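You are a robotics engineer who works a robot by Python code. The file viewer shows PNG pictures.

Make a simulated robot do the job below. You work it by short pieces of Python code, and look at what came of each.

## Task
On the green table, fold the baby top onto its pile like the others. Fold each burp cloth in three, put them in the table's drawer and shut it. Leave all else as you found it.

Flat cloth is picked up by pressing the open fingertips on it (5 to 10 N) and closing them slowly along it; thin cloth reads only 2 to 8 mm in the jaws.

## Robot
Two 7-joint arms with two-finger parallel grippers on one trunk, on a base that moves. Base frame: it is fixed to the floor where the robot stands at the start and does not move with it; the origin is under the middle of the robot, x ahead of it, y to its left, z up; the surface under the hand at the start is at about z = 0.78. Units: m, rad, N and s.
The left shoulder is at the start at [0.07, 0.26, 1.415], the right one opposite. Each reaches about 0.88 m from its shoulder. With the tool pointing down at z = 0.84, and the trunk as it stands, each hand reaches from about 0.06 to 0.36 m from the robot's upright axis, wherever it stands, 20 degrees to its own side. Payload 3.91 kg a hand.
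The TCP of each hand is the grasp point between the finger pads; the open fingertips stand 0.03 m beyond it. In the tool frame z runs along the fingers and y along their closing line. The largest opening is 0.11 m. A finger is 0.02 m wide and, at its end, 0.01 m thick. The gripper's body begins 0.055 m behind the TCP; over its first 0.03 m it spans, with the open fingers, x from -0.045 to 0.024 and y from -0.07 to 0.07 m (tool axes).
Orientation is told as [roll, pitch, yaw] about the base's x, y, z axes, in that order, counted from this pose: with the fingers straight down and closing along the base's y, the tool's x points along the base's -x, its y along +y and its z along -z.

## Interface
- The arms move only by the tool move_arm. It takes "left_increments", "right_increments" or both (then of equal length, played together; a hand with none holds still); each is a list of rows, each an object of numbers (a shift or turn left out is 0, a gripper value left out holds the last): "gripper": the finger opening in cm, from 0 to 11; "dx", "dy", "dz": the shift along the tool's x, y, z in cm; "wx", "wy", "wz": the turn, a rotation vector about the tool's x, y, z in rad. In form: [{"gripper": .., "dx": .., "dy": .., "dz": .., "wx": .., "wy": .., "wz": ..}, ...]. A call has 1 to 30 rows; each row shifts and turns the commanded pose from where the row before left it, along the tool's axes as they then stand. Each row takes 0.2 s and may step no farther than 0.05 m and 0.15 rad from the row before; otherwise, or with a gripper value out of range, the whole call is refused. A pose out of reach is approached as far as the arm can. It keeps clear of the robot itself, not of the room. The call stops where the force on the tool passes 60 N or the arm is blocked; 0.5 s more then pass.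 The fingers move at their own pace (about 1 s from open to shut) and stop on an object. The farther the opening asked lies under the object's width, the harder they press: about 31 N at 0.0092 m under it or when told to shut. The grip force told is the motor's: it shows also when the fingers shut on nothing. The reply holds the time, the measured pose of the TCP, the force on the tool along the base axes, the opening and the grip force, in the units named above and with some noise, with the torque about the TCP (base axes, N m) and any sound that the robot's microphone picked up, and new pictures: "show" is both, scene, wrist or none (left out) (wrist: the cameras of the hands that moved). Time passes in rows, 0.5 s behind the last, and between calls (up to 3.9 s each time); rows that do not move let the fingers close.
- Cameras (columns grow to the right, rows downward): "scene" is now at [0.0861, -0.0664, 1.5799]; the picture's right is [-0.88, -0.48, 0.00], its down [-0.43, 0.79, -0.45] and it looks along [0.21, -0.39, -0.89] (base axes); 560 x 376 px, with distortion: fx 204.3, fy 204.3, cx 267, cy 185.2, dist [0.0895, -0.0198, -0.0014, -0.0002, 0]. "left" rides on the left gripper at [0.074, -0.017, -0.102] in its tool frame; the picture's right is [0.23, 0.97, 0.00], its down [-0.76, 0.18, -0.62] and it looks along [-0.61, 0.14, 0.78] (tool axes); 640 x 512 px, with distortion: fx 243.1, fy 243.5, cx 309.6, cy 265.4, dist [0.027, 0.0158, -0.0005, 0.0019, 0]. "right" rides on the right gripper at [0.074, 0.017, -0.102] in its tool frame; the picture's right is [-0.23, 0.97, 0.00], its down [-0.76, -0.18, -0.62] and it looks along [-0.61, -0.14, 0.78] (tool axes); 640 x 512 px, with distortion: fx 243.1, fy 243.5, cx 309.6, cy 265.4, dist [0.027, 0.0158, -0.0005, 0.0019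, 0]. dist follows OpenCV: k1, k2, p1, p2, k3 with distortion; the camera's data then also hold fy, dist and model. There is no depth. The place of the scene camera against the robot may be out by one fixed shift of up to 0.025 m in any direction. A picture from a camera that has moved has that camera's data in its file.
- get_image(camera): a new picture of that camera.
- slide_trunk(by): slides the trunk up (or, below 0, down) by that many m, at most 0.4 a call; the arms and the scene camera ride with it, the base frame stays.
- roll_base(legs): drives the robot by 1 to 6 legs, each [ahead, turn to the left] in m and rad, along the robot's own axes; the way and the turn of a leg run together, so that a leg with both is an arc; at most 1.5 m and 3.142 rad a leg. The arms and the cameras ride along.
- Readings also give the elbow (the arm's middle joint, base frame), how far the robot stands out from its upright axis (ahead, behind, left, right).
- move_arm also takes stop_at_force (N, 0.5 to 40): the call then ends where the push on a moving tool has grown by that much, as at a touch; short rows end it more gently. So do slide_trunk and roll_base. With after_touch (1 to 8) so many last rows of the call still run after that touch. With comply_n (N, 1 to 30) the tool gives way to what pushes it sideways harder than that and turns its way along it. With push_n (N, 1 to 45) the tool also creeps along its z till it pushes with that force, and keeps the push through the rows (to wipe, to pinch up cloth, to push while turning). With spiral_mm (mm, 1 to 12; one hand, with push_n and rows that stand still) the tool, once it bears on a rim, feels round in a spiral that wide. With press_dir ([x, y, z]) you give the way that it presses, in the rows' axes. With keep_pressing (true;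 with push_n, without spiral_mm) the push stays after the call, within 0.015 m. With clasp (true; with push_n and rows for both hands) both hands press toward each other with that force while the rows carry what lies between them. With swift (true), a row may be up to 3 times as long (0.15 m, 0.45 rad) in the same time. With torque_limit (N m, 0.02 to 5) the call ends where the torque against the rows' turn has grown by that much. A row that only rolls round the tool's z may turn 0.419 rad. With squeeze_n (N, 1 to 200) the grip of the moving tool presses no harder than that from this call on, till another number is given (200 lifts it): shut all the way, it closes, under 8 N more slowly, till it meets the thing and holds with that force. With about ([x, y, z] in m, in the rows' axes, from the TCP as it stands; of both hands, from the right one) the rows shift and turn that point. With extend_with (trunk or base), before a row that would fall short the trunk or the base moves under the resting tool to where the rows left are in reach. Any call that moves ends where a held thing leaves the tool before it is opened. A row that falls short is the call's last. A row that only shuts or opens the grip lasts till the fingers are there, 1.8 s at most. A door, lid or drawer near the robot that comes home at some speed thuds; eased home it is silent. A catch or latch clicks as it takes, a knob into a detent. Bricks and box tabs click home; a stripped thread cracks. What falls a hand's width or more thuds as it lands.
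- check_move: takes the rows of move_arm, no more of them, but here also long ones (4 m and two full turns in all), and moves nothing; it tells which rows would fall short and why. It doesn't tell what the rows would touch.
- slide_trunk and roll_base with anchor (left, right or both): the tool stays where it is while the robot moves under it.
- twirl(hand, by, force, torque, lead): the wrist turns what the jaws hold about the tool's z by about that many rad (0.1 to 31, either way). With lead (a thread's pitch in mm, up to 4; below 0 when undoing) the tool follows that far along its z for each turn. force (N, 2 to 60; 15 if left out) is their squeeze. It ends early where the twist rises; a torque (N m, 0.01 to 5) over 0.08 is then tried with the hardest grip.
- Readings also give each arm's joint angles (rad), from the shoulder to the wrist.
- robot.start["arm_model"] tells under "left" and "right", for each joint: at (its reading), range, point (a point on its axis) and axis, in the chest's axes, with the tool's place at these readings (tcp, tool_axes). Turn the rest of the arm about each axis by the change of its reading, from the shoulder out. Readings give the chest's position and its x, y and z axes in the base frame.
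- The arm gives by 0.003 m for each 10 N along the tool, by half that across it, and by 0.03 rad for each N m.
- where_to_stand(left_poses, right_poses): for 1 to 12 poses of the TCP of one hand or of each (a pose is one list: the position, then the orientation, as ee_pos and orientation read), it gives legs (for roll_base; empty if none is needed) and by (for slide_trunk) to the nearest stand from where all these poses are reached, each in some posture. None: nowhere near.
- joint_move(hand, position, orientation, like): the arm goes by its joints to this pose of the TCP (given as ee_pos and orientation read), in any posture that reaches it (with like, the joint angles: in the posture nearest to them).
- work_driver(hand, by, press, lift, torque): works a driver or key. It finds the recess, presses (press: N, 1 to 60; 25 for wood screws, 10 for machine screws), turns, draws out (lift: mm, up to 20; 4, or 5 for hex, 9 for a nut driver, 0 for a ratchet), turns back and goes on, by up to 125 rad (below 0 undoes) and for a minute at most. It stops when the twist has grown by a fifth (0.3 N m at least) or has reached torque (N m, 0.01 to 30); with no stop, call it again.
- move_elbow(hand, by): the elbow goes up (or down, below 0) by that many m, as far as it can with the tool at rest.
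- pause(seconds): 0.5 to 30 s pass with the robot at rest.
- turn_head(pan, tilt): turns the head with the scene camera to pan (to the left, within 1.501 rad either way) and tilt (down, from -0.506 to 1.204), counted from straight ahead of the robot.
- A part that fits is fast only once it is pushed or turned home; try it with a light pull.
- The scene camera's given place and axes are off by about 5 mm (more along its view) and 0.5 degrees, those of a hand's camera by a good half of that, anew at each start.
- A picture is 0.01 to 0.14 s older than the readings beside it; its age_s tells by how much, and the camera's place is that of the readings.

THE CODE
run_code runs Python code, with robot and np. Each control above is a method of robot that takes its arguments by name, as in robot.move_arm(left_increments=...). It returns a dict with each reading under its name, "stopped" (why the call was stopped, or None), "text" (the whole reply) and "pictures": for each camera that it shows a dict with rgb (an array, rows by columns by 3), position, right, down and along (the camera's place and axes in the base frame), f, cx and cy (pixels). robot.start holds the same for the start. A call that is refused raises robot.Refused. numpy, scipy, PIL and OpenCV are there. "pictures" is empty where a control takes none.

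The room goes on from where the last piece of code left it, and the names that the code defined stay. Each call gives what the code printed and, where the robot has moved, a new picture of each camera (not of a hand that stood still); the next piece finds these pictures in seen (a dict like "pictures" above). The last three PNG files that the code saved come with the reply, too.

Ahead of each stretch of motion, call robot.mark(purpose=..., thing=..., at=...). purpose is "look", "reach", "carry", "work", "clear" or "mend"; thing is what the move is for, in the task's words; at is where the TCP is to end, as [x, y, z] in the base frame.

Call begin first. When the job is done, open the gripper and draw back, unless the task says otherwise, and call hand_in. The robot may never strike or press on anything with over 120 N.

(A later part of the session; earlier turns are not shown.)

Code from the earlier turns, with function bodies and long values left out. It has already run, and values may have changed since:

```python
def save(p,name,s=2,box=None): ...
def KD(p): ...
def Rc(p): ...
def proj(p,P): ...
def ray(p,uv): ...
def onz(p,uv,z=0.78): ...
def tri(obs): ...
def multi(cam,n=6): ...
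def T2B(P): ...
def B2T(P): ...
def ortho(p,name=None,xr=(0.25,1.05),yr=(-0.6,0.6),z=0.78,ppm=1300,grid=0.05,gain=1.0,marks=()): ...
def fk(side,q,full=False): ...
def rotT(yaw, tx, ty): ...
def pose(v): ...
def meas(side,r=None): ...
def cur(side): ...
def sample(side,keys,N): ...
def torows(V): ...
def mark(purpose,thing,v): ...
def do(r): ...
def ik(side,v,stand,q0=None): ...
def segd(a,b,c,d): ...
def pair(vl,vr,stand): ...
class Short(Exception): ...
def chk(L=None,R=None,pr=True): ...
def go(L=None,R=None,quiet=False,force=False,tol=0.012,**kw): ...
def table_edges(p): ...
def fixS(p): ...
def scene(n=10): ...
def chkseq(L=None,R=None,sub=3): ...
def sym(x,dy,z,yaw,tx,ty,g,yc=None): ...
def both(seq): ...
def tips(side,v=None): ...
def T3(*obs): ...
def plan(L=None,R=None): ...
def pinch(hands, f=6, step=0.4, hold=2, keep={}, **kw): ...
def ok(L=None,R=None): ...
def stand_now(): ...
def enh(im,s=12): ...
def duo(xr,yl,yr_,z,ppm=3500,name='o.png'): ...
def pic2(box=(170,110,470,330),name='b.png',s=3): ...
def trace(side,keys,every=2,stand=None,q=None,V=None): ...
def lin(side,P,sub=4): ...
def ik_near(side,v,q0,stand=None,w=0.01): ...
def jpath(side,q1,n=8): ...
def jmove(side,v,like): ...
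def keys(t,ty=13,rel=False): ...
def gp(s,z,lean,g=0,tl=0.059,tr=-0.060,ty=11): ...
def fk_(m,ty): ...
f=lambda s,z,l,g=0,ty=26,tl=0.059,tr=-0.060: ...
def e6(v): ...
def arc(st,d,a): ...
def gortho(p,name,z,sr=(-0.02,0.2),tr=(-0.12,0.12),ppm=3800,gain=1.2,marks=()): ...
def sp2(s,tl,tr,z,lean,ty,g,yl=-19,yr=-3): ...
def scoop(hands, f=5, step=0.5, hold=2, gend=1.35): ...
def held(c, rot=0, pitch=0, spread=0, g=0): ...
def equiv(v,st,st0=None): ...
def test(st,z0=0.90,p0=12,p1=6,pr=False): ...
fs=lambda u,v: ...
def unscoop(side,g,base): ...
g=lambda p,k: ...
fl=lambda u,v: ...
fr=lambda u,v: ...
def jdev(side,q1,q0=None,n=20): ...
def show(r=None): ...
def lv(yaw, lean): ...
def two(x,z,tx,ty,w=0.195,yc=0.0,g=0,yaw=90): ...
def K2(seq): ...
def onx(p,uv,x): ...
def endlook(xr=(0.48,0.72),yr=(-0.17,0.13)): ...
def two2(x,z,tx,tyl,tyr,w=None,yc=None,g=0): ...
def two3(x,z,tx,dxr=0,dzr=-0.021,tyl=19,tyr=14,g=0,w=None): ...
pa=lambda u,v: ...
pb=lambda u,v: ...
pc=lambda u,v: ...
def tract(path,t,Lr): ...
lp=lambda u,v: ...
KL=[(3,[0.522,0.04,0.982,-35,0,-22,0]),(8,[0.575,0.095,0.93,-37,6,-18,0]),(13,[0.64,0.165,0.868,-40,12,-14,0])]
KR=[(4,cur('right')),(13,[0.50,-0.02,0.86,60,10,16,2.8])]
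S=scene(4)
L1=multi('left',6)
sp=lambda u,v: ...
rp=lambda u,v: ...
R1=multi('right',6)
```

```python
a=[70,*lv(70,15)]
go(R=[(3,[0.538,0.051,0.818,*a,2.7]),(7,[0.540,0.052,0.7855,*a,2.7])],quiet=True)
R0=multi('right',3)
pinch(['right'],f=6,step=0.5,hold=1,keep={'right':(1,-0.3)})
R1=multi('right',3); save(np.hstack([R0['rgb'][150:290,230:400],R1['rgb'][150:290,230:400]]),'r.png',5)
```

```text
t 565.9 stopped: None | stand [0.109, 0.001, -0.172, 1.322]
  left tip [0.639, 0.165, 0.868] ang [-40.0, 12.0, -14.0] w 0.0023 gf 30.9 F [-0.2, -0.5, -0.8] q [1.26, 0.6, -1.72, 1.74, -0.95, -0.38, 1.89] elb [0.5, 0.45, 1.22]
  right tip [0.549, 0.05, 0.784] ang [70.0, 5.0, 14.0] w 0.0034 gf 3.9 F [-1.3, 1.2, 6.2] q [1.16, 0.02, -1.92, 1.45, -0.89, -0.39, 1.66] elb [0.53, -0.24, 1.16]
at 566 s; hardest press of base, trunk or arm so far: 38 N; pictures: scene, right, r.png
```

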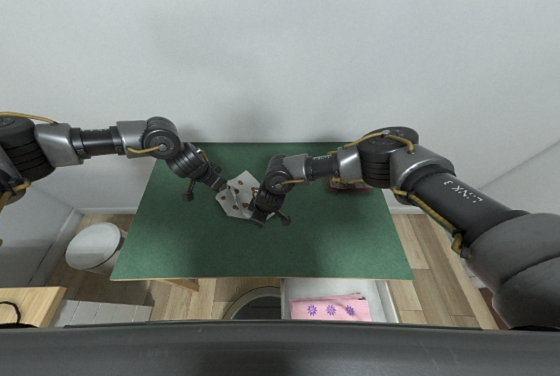

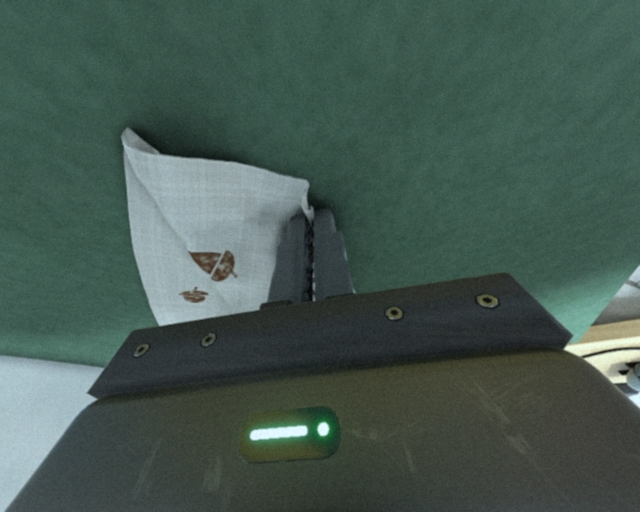

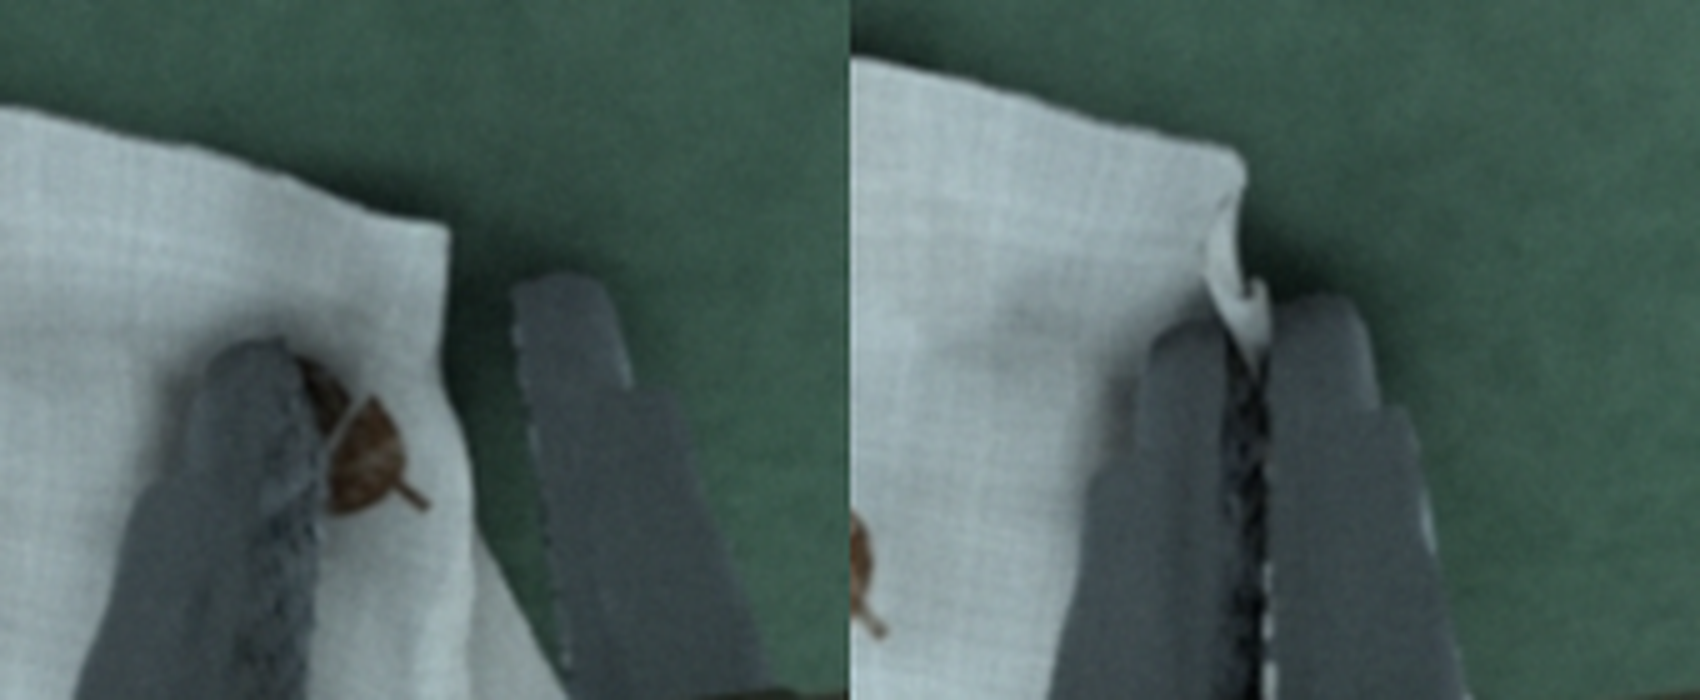

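```python
W=0.19; YC=-0.01
cr=cur('right'); cr[2]+=0.0005
A=[(2,cur('left')),(9,[0.62,0.135,0.96,-68,9,-16,0]),(16,[0.655,0.10,1.10,-88,9,-17,0]),(22,[0.708,YC+W/2,1.205,-90,10,-17,0])]
B=[(2,cr),(5,[0.555,0.025,0.84,74,6,22,0]),(9,[0.585,-0.04,0.94,83,8,36,0]),(16,[0.648,-0.087,1.09,90,9,48,0]),(22,[0.708,YC-W/2,1.195,90,10,50,0])]
V=plan(A,B)[1]; print(np.linalg.norm(V['left'][:,:3]-V['right'][:,:3],axis=1).round(3) if isinstance(V['left'],np.ndarray) else [round(np.linalg.norm(a[:3]-b[:3]),3) for a,b in zip(V['left'],V['right'])])
mark('work','spread the white burp cloth',A[-1][1])
go(A,B)
S=scene(4); save(S,'s.png',7,box=(190,70,360,220)); pic2(box=(100,0,540,330),s=2)
```

```text
[0.169 0.169 0.169 0.166 0.163 0.161 0.163 0.168 0.175 0.18  0.182 0.184
 0.185 0.186 0.187 0.187 0.187 0.188 0.189 0.189 0.19  0.19  0.19 ]
t 570.8 stopped: None | stand [0.109, 0.001, -0.172, 1.323]
  left tip [0.709, 0.086, 1.205] ang [-90.0, 10.0, -17.0] w 0.0022 gf 31.2 F [0.1, -0.2, -1.3] q [2.0, 0.37, -1.74, 1.57, -1.2, 0.33, 1.29] elb [0.52, 0.37, 1.47]
  right tip [0.707, -0.106, 1.193] ang [90.0, 10.0, 50.0] w 0.0024 gf 31.0 F [-0.0, 1.0, -0.1] q [1.72, 0.74, -1.6, 1.72, -0.74, 0.38, 1.2] elb [0.48, -0.49, 1.37]
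at 573 s; hardest press of base, trunk or arm so far: 38 N; pictures: scene, right, left, s.png, b.png
```

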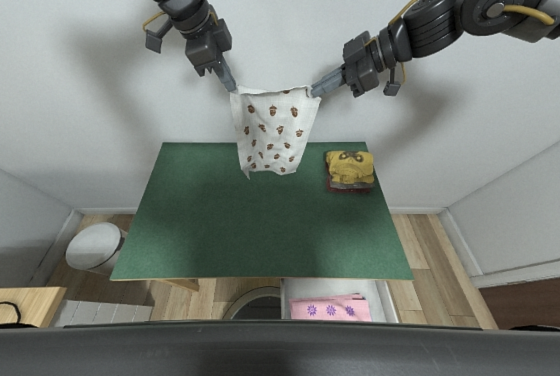

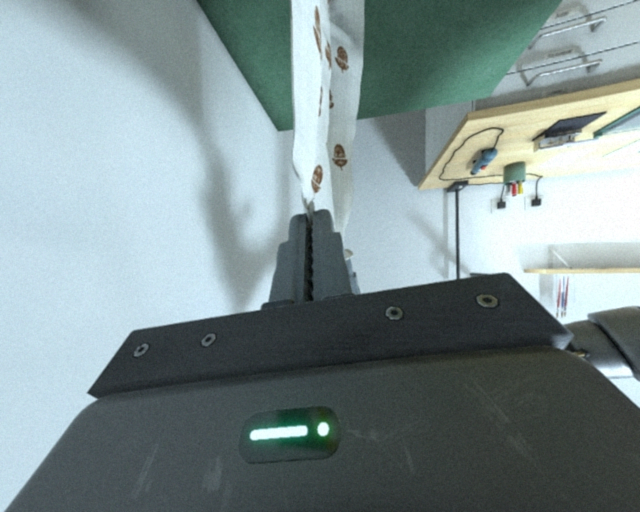

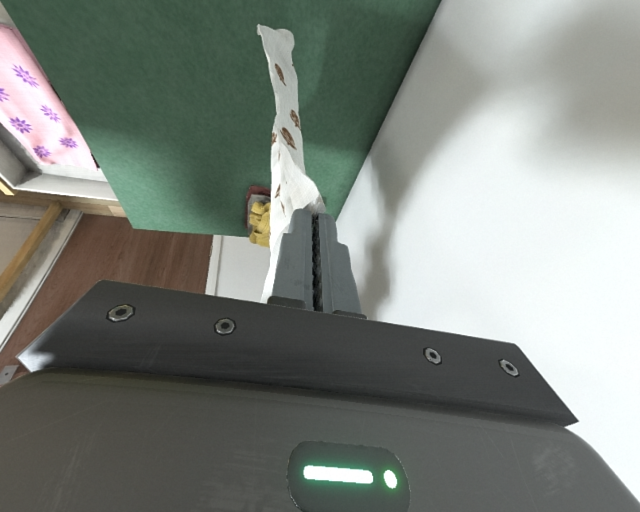

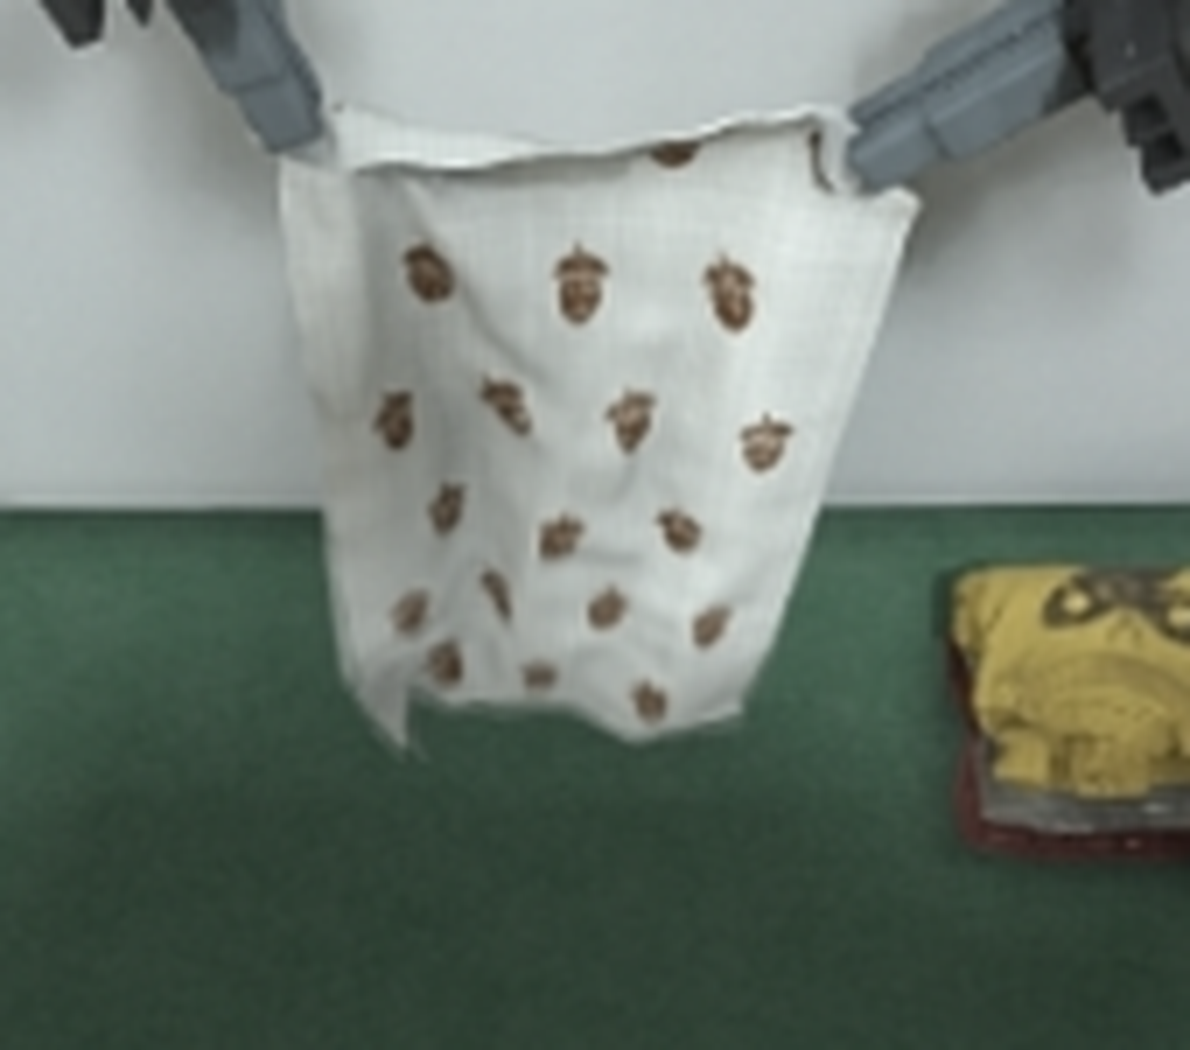

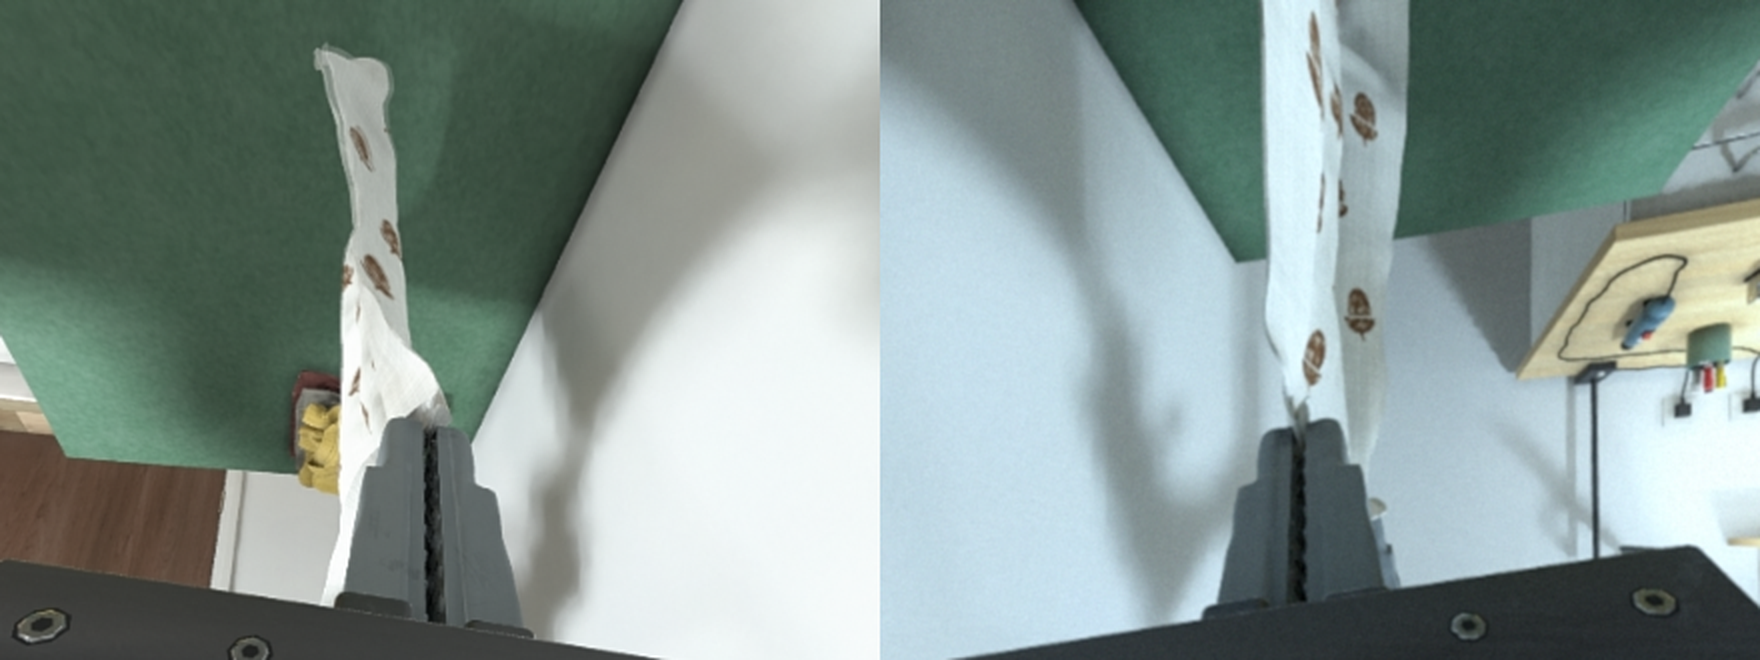

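```python
W=0.199
go([(4,[0.708,YC+W/2,1.205,-90,10,-6,0])],[(4,[0.708,YC-W/2,1.197,90,10,47,0])])
S=scene(2)
S=scene(6); save(S,'s.png',8,box=(210,70,340,200)); L1=multi('left',3); save(L1,'l.png',4,box=(220,0,380,260))
```

```text
t 574.3 stopped: None | stand [0.109, 0.001, -0.172, 1.323]
  left tip [0.709, 0.09, 1.206] ang [-90.0, 10.0, -6.0] w 0.0022 gf 30.8 F [0.3, -0.7, -0.6] q [2.1, 0.23, -1.9, 1.51, -1.23, 0.39, 1.33] elb [0.51, 0.32, 1.5]
  right tip [0.708, -0.11, 1.198] ang [90.0, 10.0, 47.0] w 0.0024 gf 31.1 F [0.1, 0.9, -0.3] q [1.76, 0.72, -1.62, 1.7, -0.8, 0.39, 1.21] elb [0.48, -0.49, 1.38]
at 575 s; hardest press of base, trunk or arm so far: 38 N; pictures: scene, right, left, s.png, l.png
```

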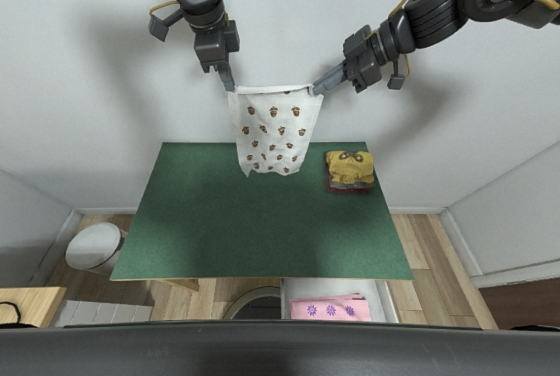

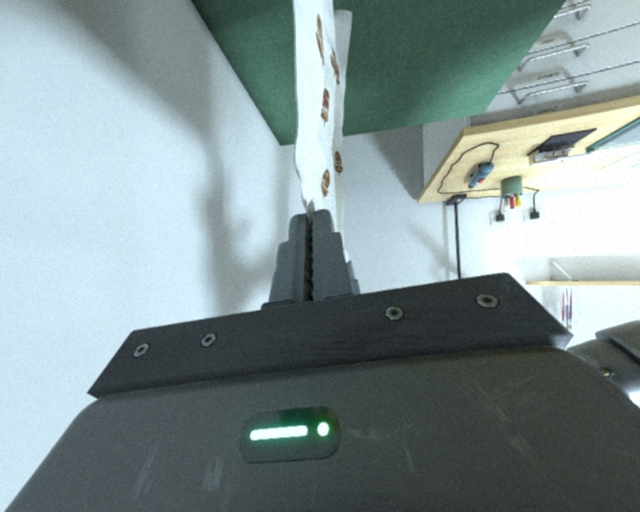

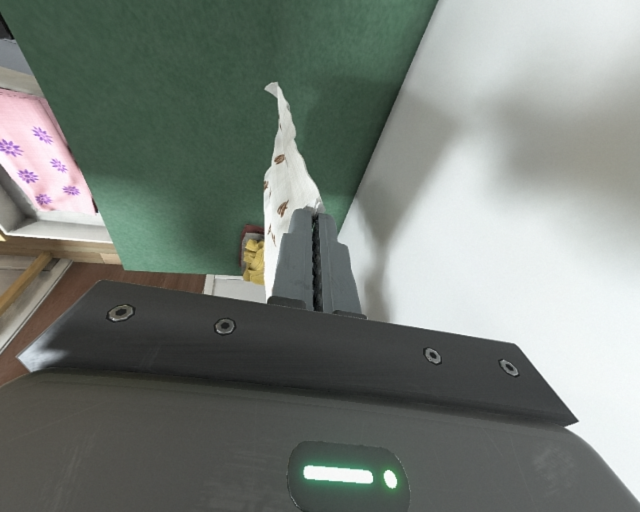

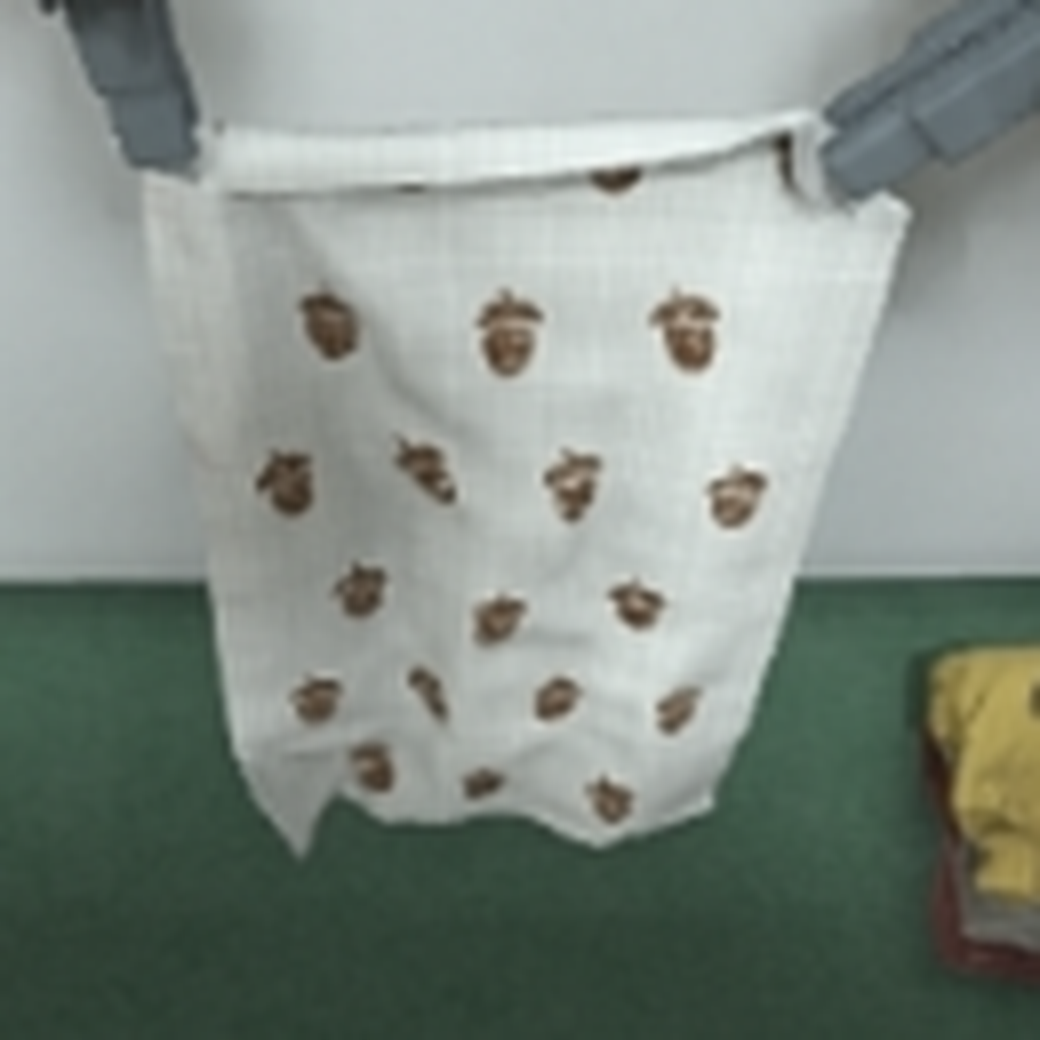

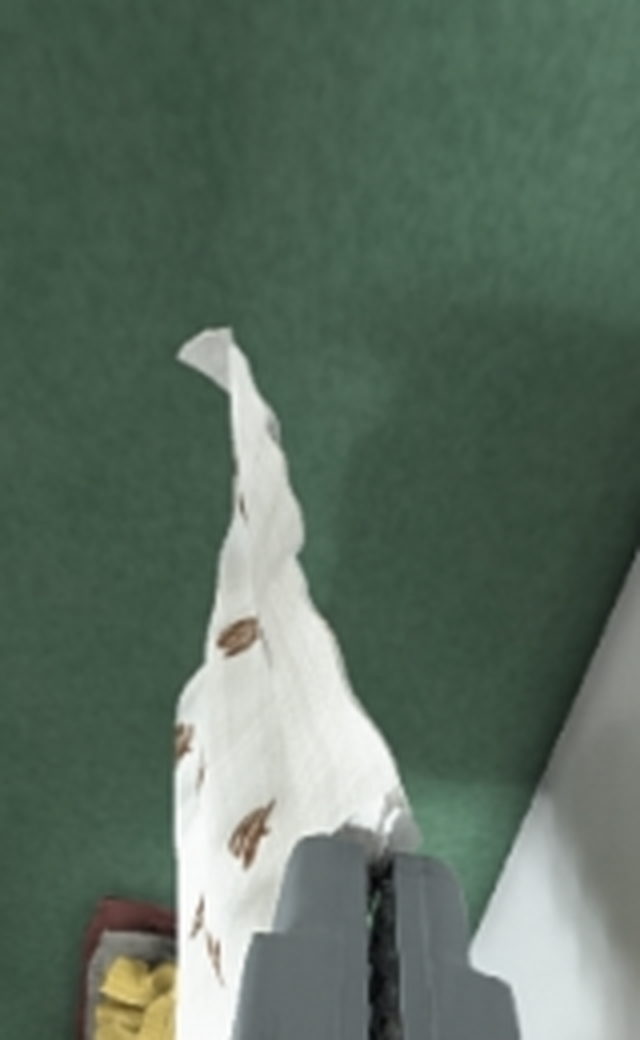

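```python
sp=lambda u,v:(210+u/8-0.44,70+v/8-0.44); lp=lambda u,v:(220+u/4-0.37,v/4-0.37)
print('tip',T3((S,sp(302,860)),(L1,lp(177,355))))
for x in (0.695,0.705,0.715): print(x,onx(S,[sp(400,823),sp(600,848),sp(712,805),sp(330,325),sp(508,335),sp(685,330),sp(372,768),sp(610,800)],x).tolist())
def two4(x,z,tx,dxr=0,dzr=-0.008,tyl=7,tyr=47,g=0,yc=0.0):
    l,r=two2(x,z,tx,tyl,tyr,w=W,yc=yc,g=g); r[0]+=dxr; r[2]+=dzr; return l,r
seq=[(10,two4(0.475,1.175,-10)),(12,two4(0.475,1.162,-10)),(15,two4(0.51,1.141,-8)),(19,two4(0.58,1.119,-5)),(24,two4(0.657,1.057,0)),(27,two4(0.687,1.025,0))]
A,B=K2(seq); print(ok(A,B)); trace('left',A,every=3); trace('right',B,every=3)
```

```text
tip (array([0.686, 0.087, 0.861]), [[0.4, -0.2], [-0.4, -1.5]])
0.695 [[0.695, 0.042, 0.877], [0.695, -0.053, 0.856], [0.695, -0.102, 0.89], [0.695, 0.056, 1.149], [0.695, -0.002, 1.145], [0.695, -0.059, 1.147], [0.695, 0.053, 0.918], [0.695, -0.055, 0.894]]
0.705 [[0.705, 0.043, 0.863], [0.705, -0.055, 0.842], [0.705, -0.105, 0.877], [0.705, 0.057, 1.142], [0.705, -0.002, 1.138], [0.705, -0.061, 1.139], [0.705, 0.054, 0.906], [0.705, -0.057, 0.881]]
0.715 [[0.715, 0.043, 0.85], [0.715, -0.056, 0.828], [0.715, -0.108, 0.863], [0.715, 0.058, 1.134], [0.715, -0.002, 1.13], [0.715, -0.063, 1.131], [0.715, 0.055, 0.893], [0.715, -0.058, 0.868]]
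True
0 [0.71, 0.09, 1.21] [-90.0, 10.0, -6.0] [2.1, 0.22, -1.91, 1.49, -1.23, 0.4, 1.32] elb [0.51, 0.31, 1.5] err 0.000
3 [0.66, 0.09, 1.2] [-90.0, 6.0, -6.0] [2.11, 0.27, -1.85, 1.66, -1.25, 0.43, 1.43] elb [0.5, 0.33, 1.51] err 0.000
6 [0.56, 0.1, 1.19] [-90.0, -3.0, -7.0] [2.1, 0.36, -1.75, 1.97, -1.25, 0.5, 1.68] elb [0.5, 0.36, 1.5] err 0.000
9 [0.48, 0.1, 1.18] [-90.0, -9.0, -7.0] [2.07, 0.4, -1.67, 2.19, -1.19, 0.55, 1.9] elb [0.5, 0.38, 1.49] err 0.000
12 [0.48, 0.1, 1.16] [-90.0, -10.0, -7.0] [2.03, 0.4, -1.69, 2.22, -1.18, 0.51, 1.92] elb [0.5, 0.38, 1.48] err 0.000
15 [0.51, 0.1, 1.14] [-90.0, -8.0, -7.0] [1.99, 0.38, -1.75, 2.12, -1.19, 0.44, 1.8] elb [0.51, 0.37, 1.47] err 0.000
18 [0.56, 0.1, 1.13] [-90.0, -6.0, -7.0] [1.97, 0.36, -1.82, 1.95, -1.2, 0.4, 1.64] elb [0.52, 0.36, 1.46] err 0.000
21 [0.61, 0.1, 1.1] [-90.0, -3.0, -7.0] [1.92, 0.32, -1.89, 1.79, -1.18, 0.34, 1.5] elb [0.53, 0.35, 1.44] err 0.000
24 [0.66, 0.1, 1.06] [-90.0, 0.0, -7.0] [1.85, 0.28, -1.96, 1.63, -1.12, 0.27, 1.38] elb [0.54, 0.34, 1.41] err 0.000
27 [0.69, 0.1, 1.02] [-90.0, 0.0, -7.0] [1.79, 0.23, -2.01, 1.47, -1.08, 0.28, 1.28] elb [0.55, 0.32, 1.39] err 0.000
0 [0.71, -0.11, 1.2] [90.0, 10.0, 47.0] [1.76, 0.72, -1.62, 1.69, -0.8, 0.4, 1.2] elb [0.48, -0.49, 1.38] err 0.000
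3 [0.66, -0.11, 1.19] [90.0, 6.0, 47.0] [1.75, 0.77, -1.6, 1.84, -0.81, 0.39, 1.3] elb [0.47, -0.5, 1.38] err 0.000
6 [0.56, -0.1, 1.18] [90.0, -3.0, 47.0] [1.74, 0.86, -1.57, 2.13, -0.8, 0.38, 1.5] elb [0.44, -0.53, 1.37] err 0.000
9 [0.48, -0.1, 1.17] [90.0, -9.0, 47.0] [1.71, 0.91, -1.56, 2.33, -0.76, 0.36, 1.64] elb [0.43, -0.54, 1.36] err 0.000
12 [0.48, -0.1, 1.15] [90.0, -10.0, 47.0] [1.67, 0.91, -1.58, 2.34, -0.75, 0.32, 1.61] elb [0.43, -0.54, 1.35] err 0.000
15 [0.51, -0.1, 1.13] [90.0, -8.0, 47.0] [1.63, 0.88, -1.61, 2.23, -0.75, 0.31, 1.49] elb [0.44, -0.53, 1.34] err 0.000
18 [0.56, -0.1, 1.12] [90.0, -6.0, 47.0] [1.61, 0.83, -1.63, 2.06, -0.76, 0.34, 1.37] elb [0.46, -0.52, 1.33] err 0.000
21 [0.61, -0.1, 1.09] [90.0, -3.0, 47.0] [1.57, 0.77, -1.67, 1.89, -0.73, 0.35, 1.23] elb [0.47, -0.5, 1.32] err 0.000
24 [0.66, -0.1, 1.05] [90.0, 0.0, 47.0] [1.51, 0.71, -1.71, 1.71, -0.68, 0.35, 1.1] elb [0.49, -0.48, 1.3] err 0.000
27 [0.69, -0.1, 1.02] [90.0, 0.0, 47.0] [1.47, 0.64, -1.75, 1.54, -0.66, 0.42, 1.02] elb [0.5, -0.46, 1.28] err 0.000
at 575 s; hardest press of base, trunk or arm so far: 38 N; pictures: scene
```

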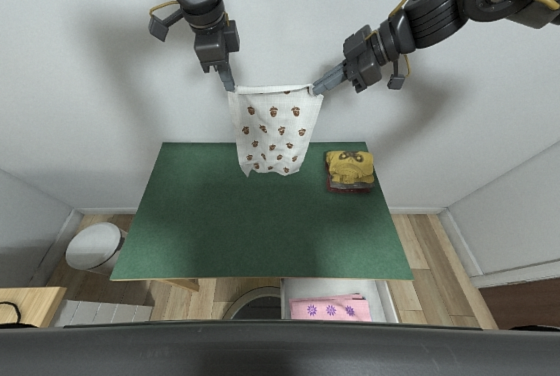

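```python
mark('work','fold the white burp cloth in three',A[-1][1])
go(A,B)
S=scene(4); save(S,'s.png',7,box=(190,130,360,270)); L1,R1=endlook(xr=(0.46,0.72),yr=(-0.16,0.16)); ortho(S,'s2.png',xr=(0.46,0.72),yr=(-0.16,0.16),z=0.783,ppm=3000,grid=0.02,gain=1.3)
```

```text
t 581.0 stopped: None | stand [0.109, 0.001, -0.172, 1.324]
  left tip [0.686, 0.1, 1.024] ang [-90.0, -0.0, -7.0] w 0.0022 gf 31.2 F [-0.3, -0.5, -0.7] q [1.79, 0.23, -2.01, 1.49, -1.08, 0.28, 1.28] elb [0.55, 0.32, 1.39]
  right tip [0.687, -0.098, 1.017] ang [90.0, 0.0, 47.0] w 0.0024 gf 31.6 F [-0.1, 1.2, -0.2] q [1.46, 0.64, -1.73, 1.55, -0.67, 0.39, 1.02] elb [0.5, -0.46, 1.28]
at 582 s; hardest press of base, trunk or arm so far: 38 N; pictures: scene, right, left, s.png, o.png, s2.png
```

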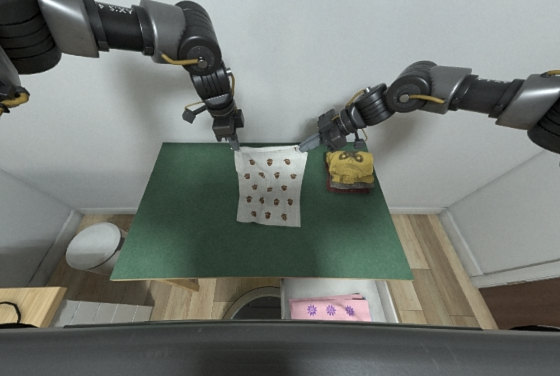

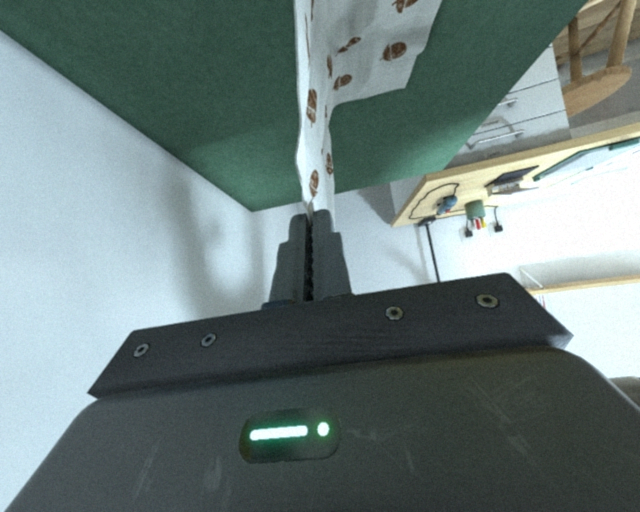

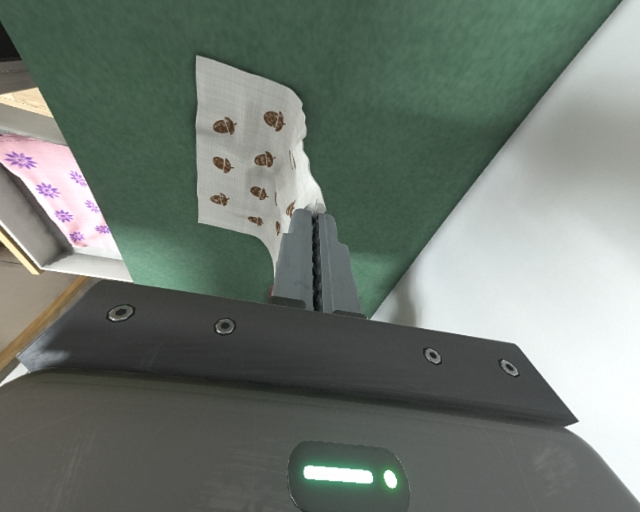

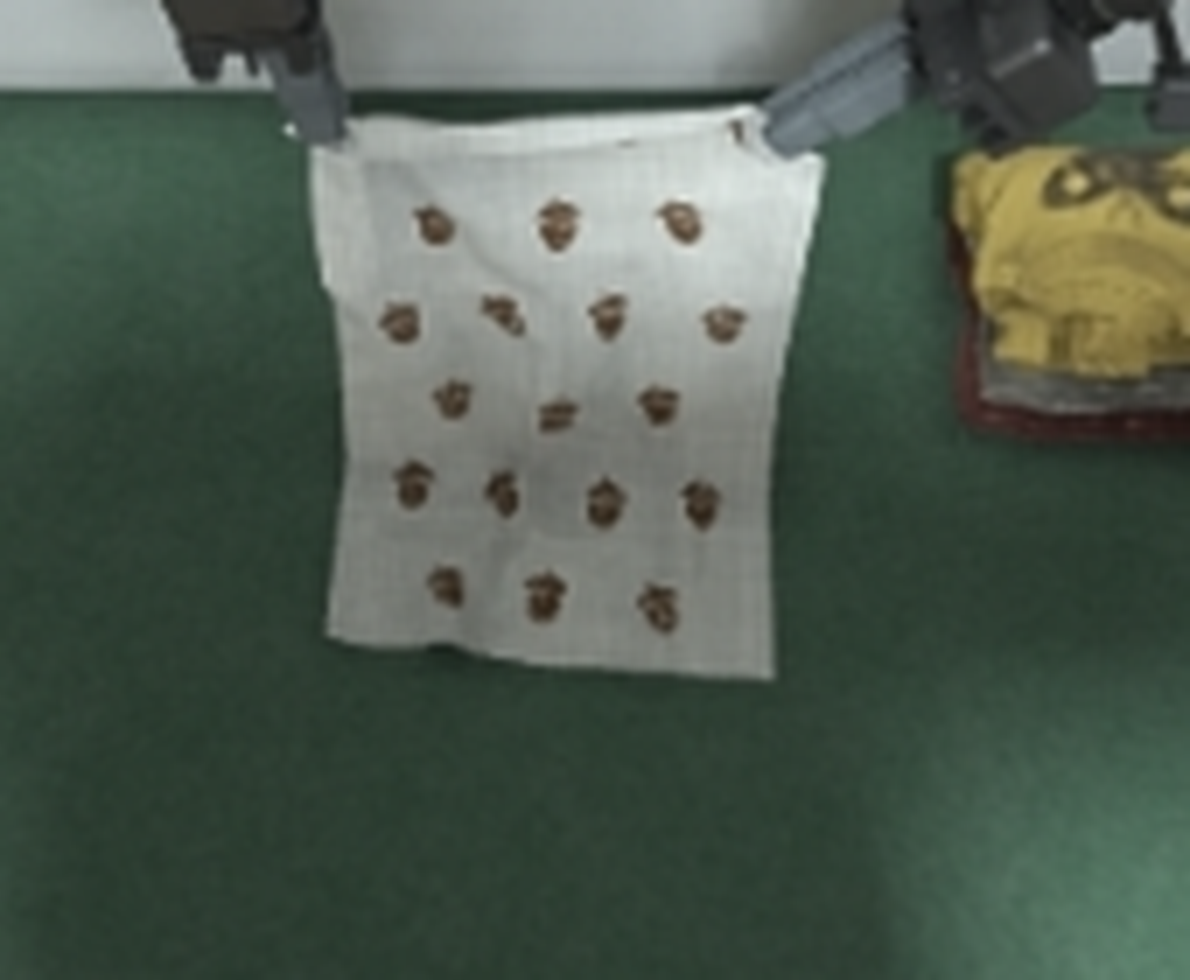

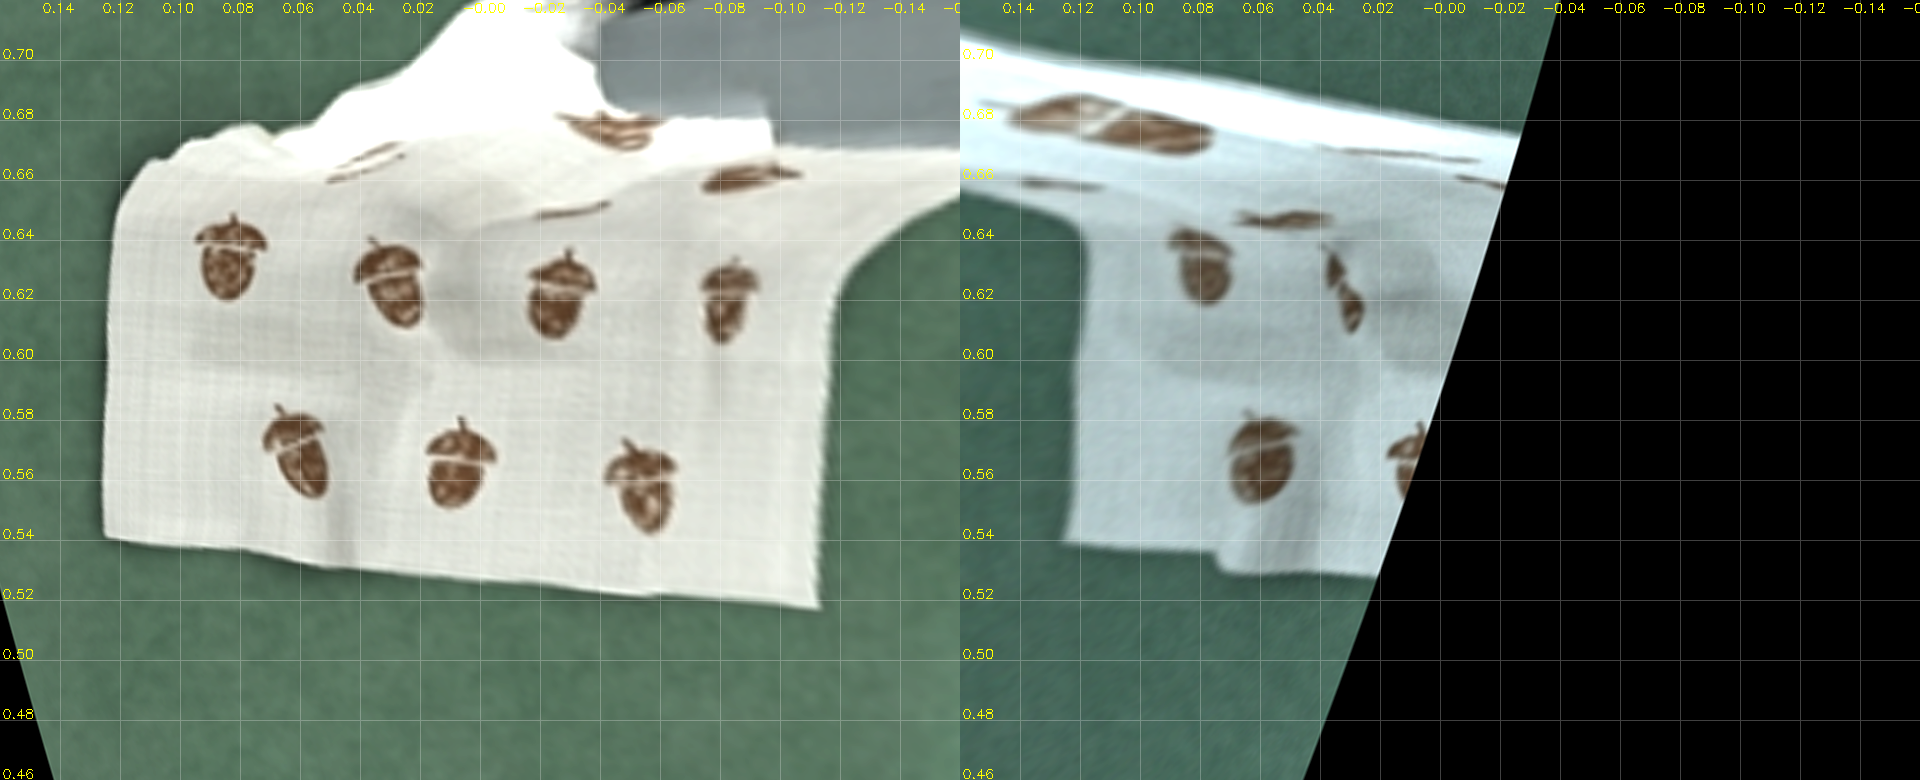

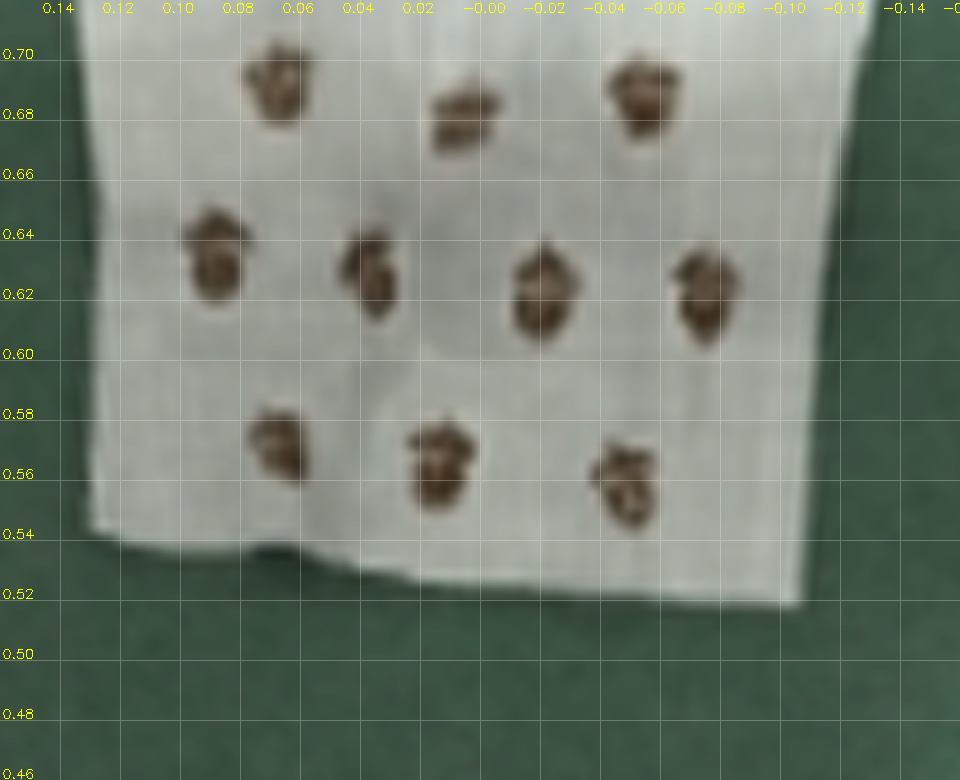

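```python
def two5(xl,zl,xr,zr,tx,yc,tyl=7,tyr=47,yawr=90,w=0.197):
    return [xl,yc+w/2,zl,-93,tx,-tyl,0],[xr,yc-w/2,zr,yawr,tx,tyr,0]
seq=[(4,two5(0.636,1.010,0.620,1.002,0,0.001)),(8,two5(0.577,0.956,0.557,0.947,0,0.006)),(12,two5(0.514,0.894,0.493,0.885,0,0.011)),(14,two5(0.534,0.872,0.513,0.865,-2,0.010,8,42,85)),(17,two5(0.584,0.843,0.56,0.84,-3,0.006,10,30,73)),(21,two5(0.630,0.815,0.60,0.815,-3,0.003,12,17,60))]
A,B=K2(seq); trace('right',B,every=3)
mark('work','fold the white burp cloth in three',A[-1][1])
go(A,B)
S=scene(4); save(S,'s.png',9,box=(210,170,340,250)); pic2(box=(100,60,540,330),s=2); L1,R1=duo((0.49,0.70),(0.0,0.16),(-0.16,0.0),0.788)
```

```text
0 [0.69, -0.1, 1.02] [90.0, 0.0, 47.0] [1.46, 0.64, -1.73, 1.54, -0.67, 0.4, 1.02] elb [0.5, -0.46, 1.28] err 0.000
3 [0.64, -0.1, 1.01] [90.0, 0.0, 47.0] [1.42, 0.71, -1.73, 1.73, -0.64, 0.29, 1.06] elb [0.48, -0.48, 1.27] err 0.000
6 [0.59, -0.1, 0.98] [90.0, 0.0, 47.0] [1.34, 0.77, -1.74, 1.89, -0.58, 0.15, 1.05] elb [0.46, -0.5, 1.25] err 0.000
9 [0.54, -0.09, 0.93] [90.0, 0.0, 47.0] [1.22, 0.79, -1.79, 1.97, -0.5, 0.02, 0.99] elb [0.45, -0.51, 1.22] err 0.000
12 [0.49, -0.09, 0.88] [90.0, 0.0, 47.0] [1.09, 0.79, -1.83, 2.0, -0.41, -0.08, 0.88] elb [0.43, -0.51, 1.18] err 0.000
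15 [0.53, -0.09, 0.86] [81.0, -2.0, 38.0] [1.15, 0.67, -1.84, 1.84, -0.57, -0.06, 1.11] elb [0.46, -0.47, 1.19] err 0.000
18 [0.57, -0.09, 0.83] [69.0, -3.0, 26.0] [1.22, 0.5, -1.84, 1.65, -0.77, -0.07, 1.4] elb [0.5, -0.42, 1.2] err 0.000
21 [0.6, -0.1, 0.82] [60.0, -3.0, 17.0] [1.25, 0.37, -1.86, 1.48, -0.9, -0.08, 1.58] elb [0.52, -0.37, 1.2] err 0.000
t 586.2 stopped: None | stand [0.109, 0.001, -0.172, 1.323]
  left tip [0.63, 0.101, 0.815] ang [-93.0, -3.0, -12.0] w 0.0022 gf 30.2 F [-0.5, -0.4, -0.4] q [1.38, 0.26, -2.09, 1.4, -0.8, 0.04, 1.11] elb [0.55, 0.33, 1.24]
  right tip [0.6, -0.095, 0.815] ang [60.0, -3.0, 17.0] w 0.0024 gf 31.1 F [0.3, 1.1, 0.1] q [1.25, 0.38, -1.86, 1.5, -0.9, -0.09, 1.59] elb [0.52, -0.37, 1.2]
at 586 s; hardest press of base, trunk or arm so far: 38 N; pictures: scene, right, left, s.png, b.png, o.png
```

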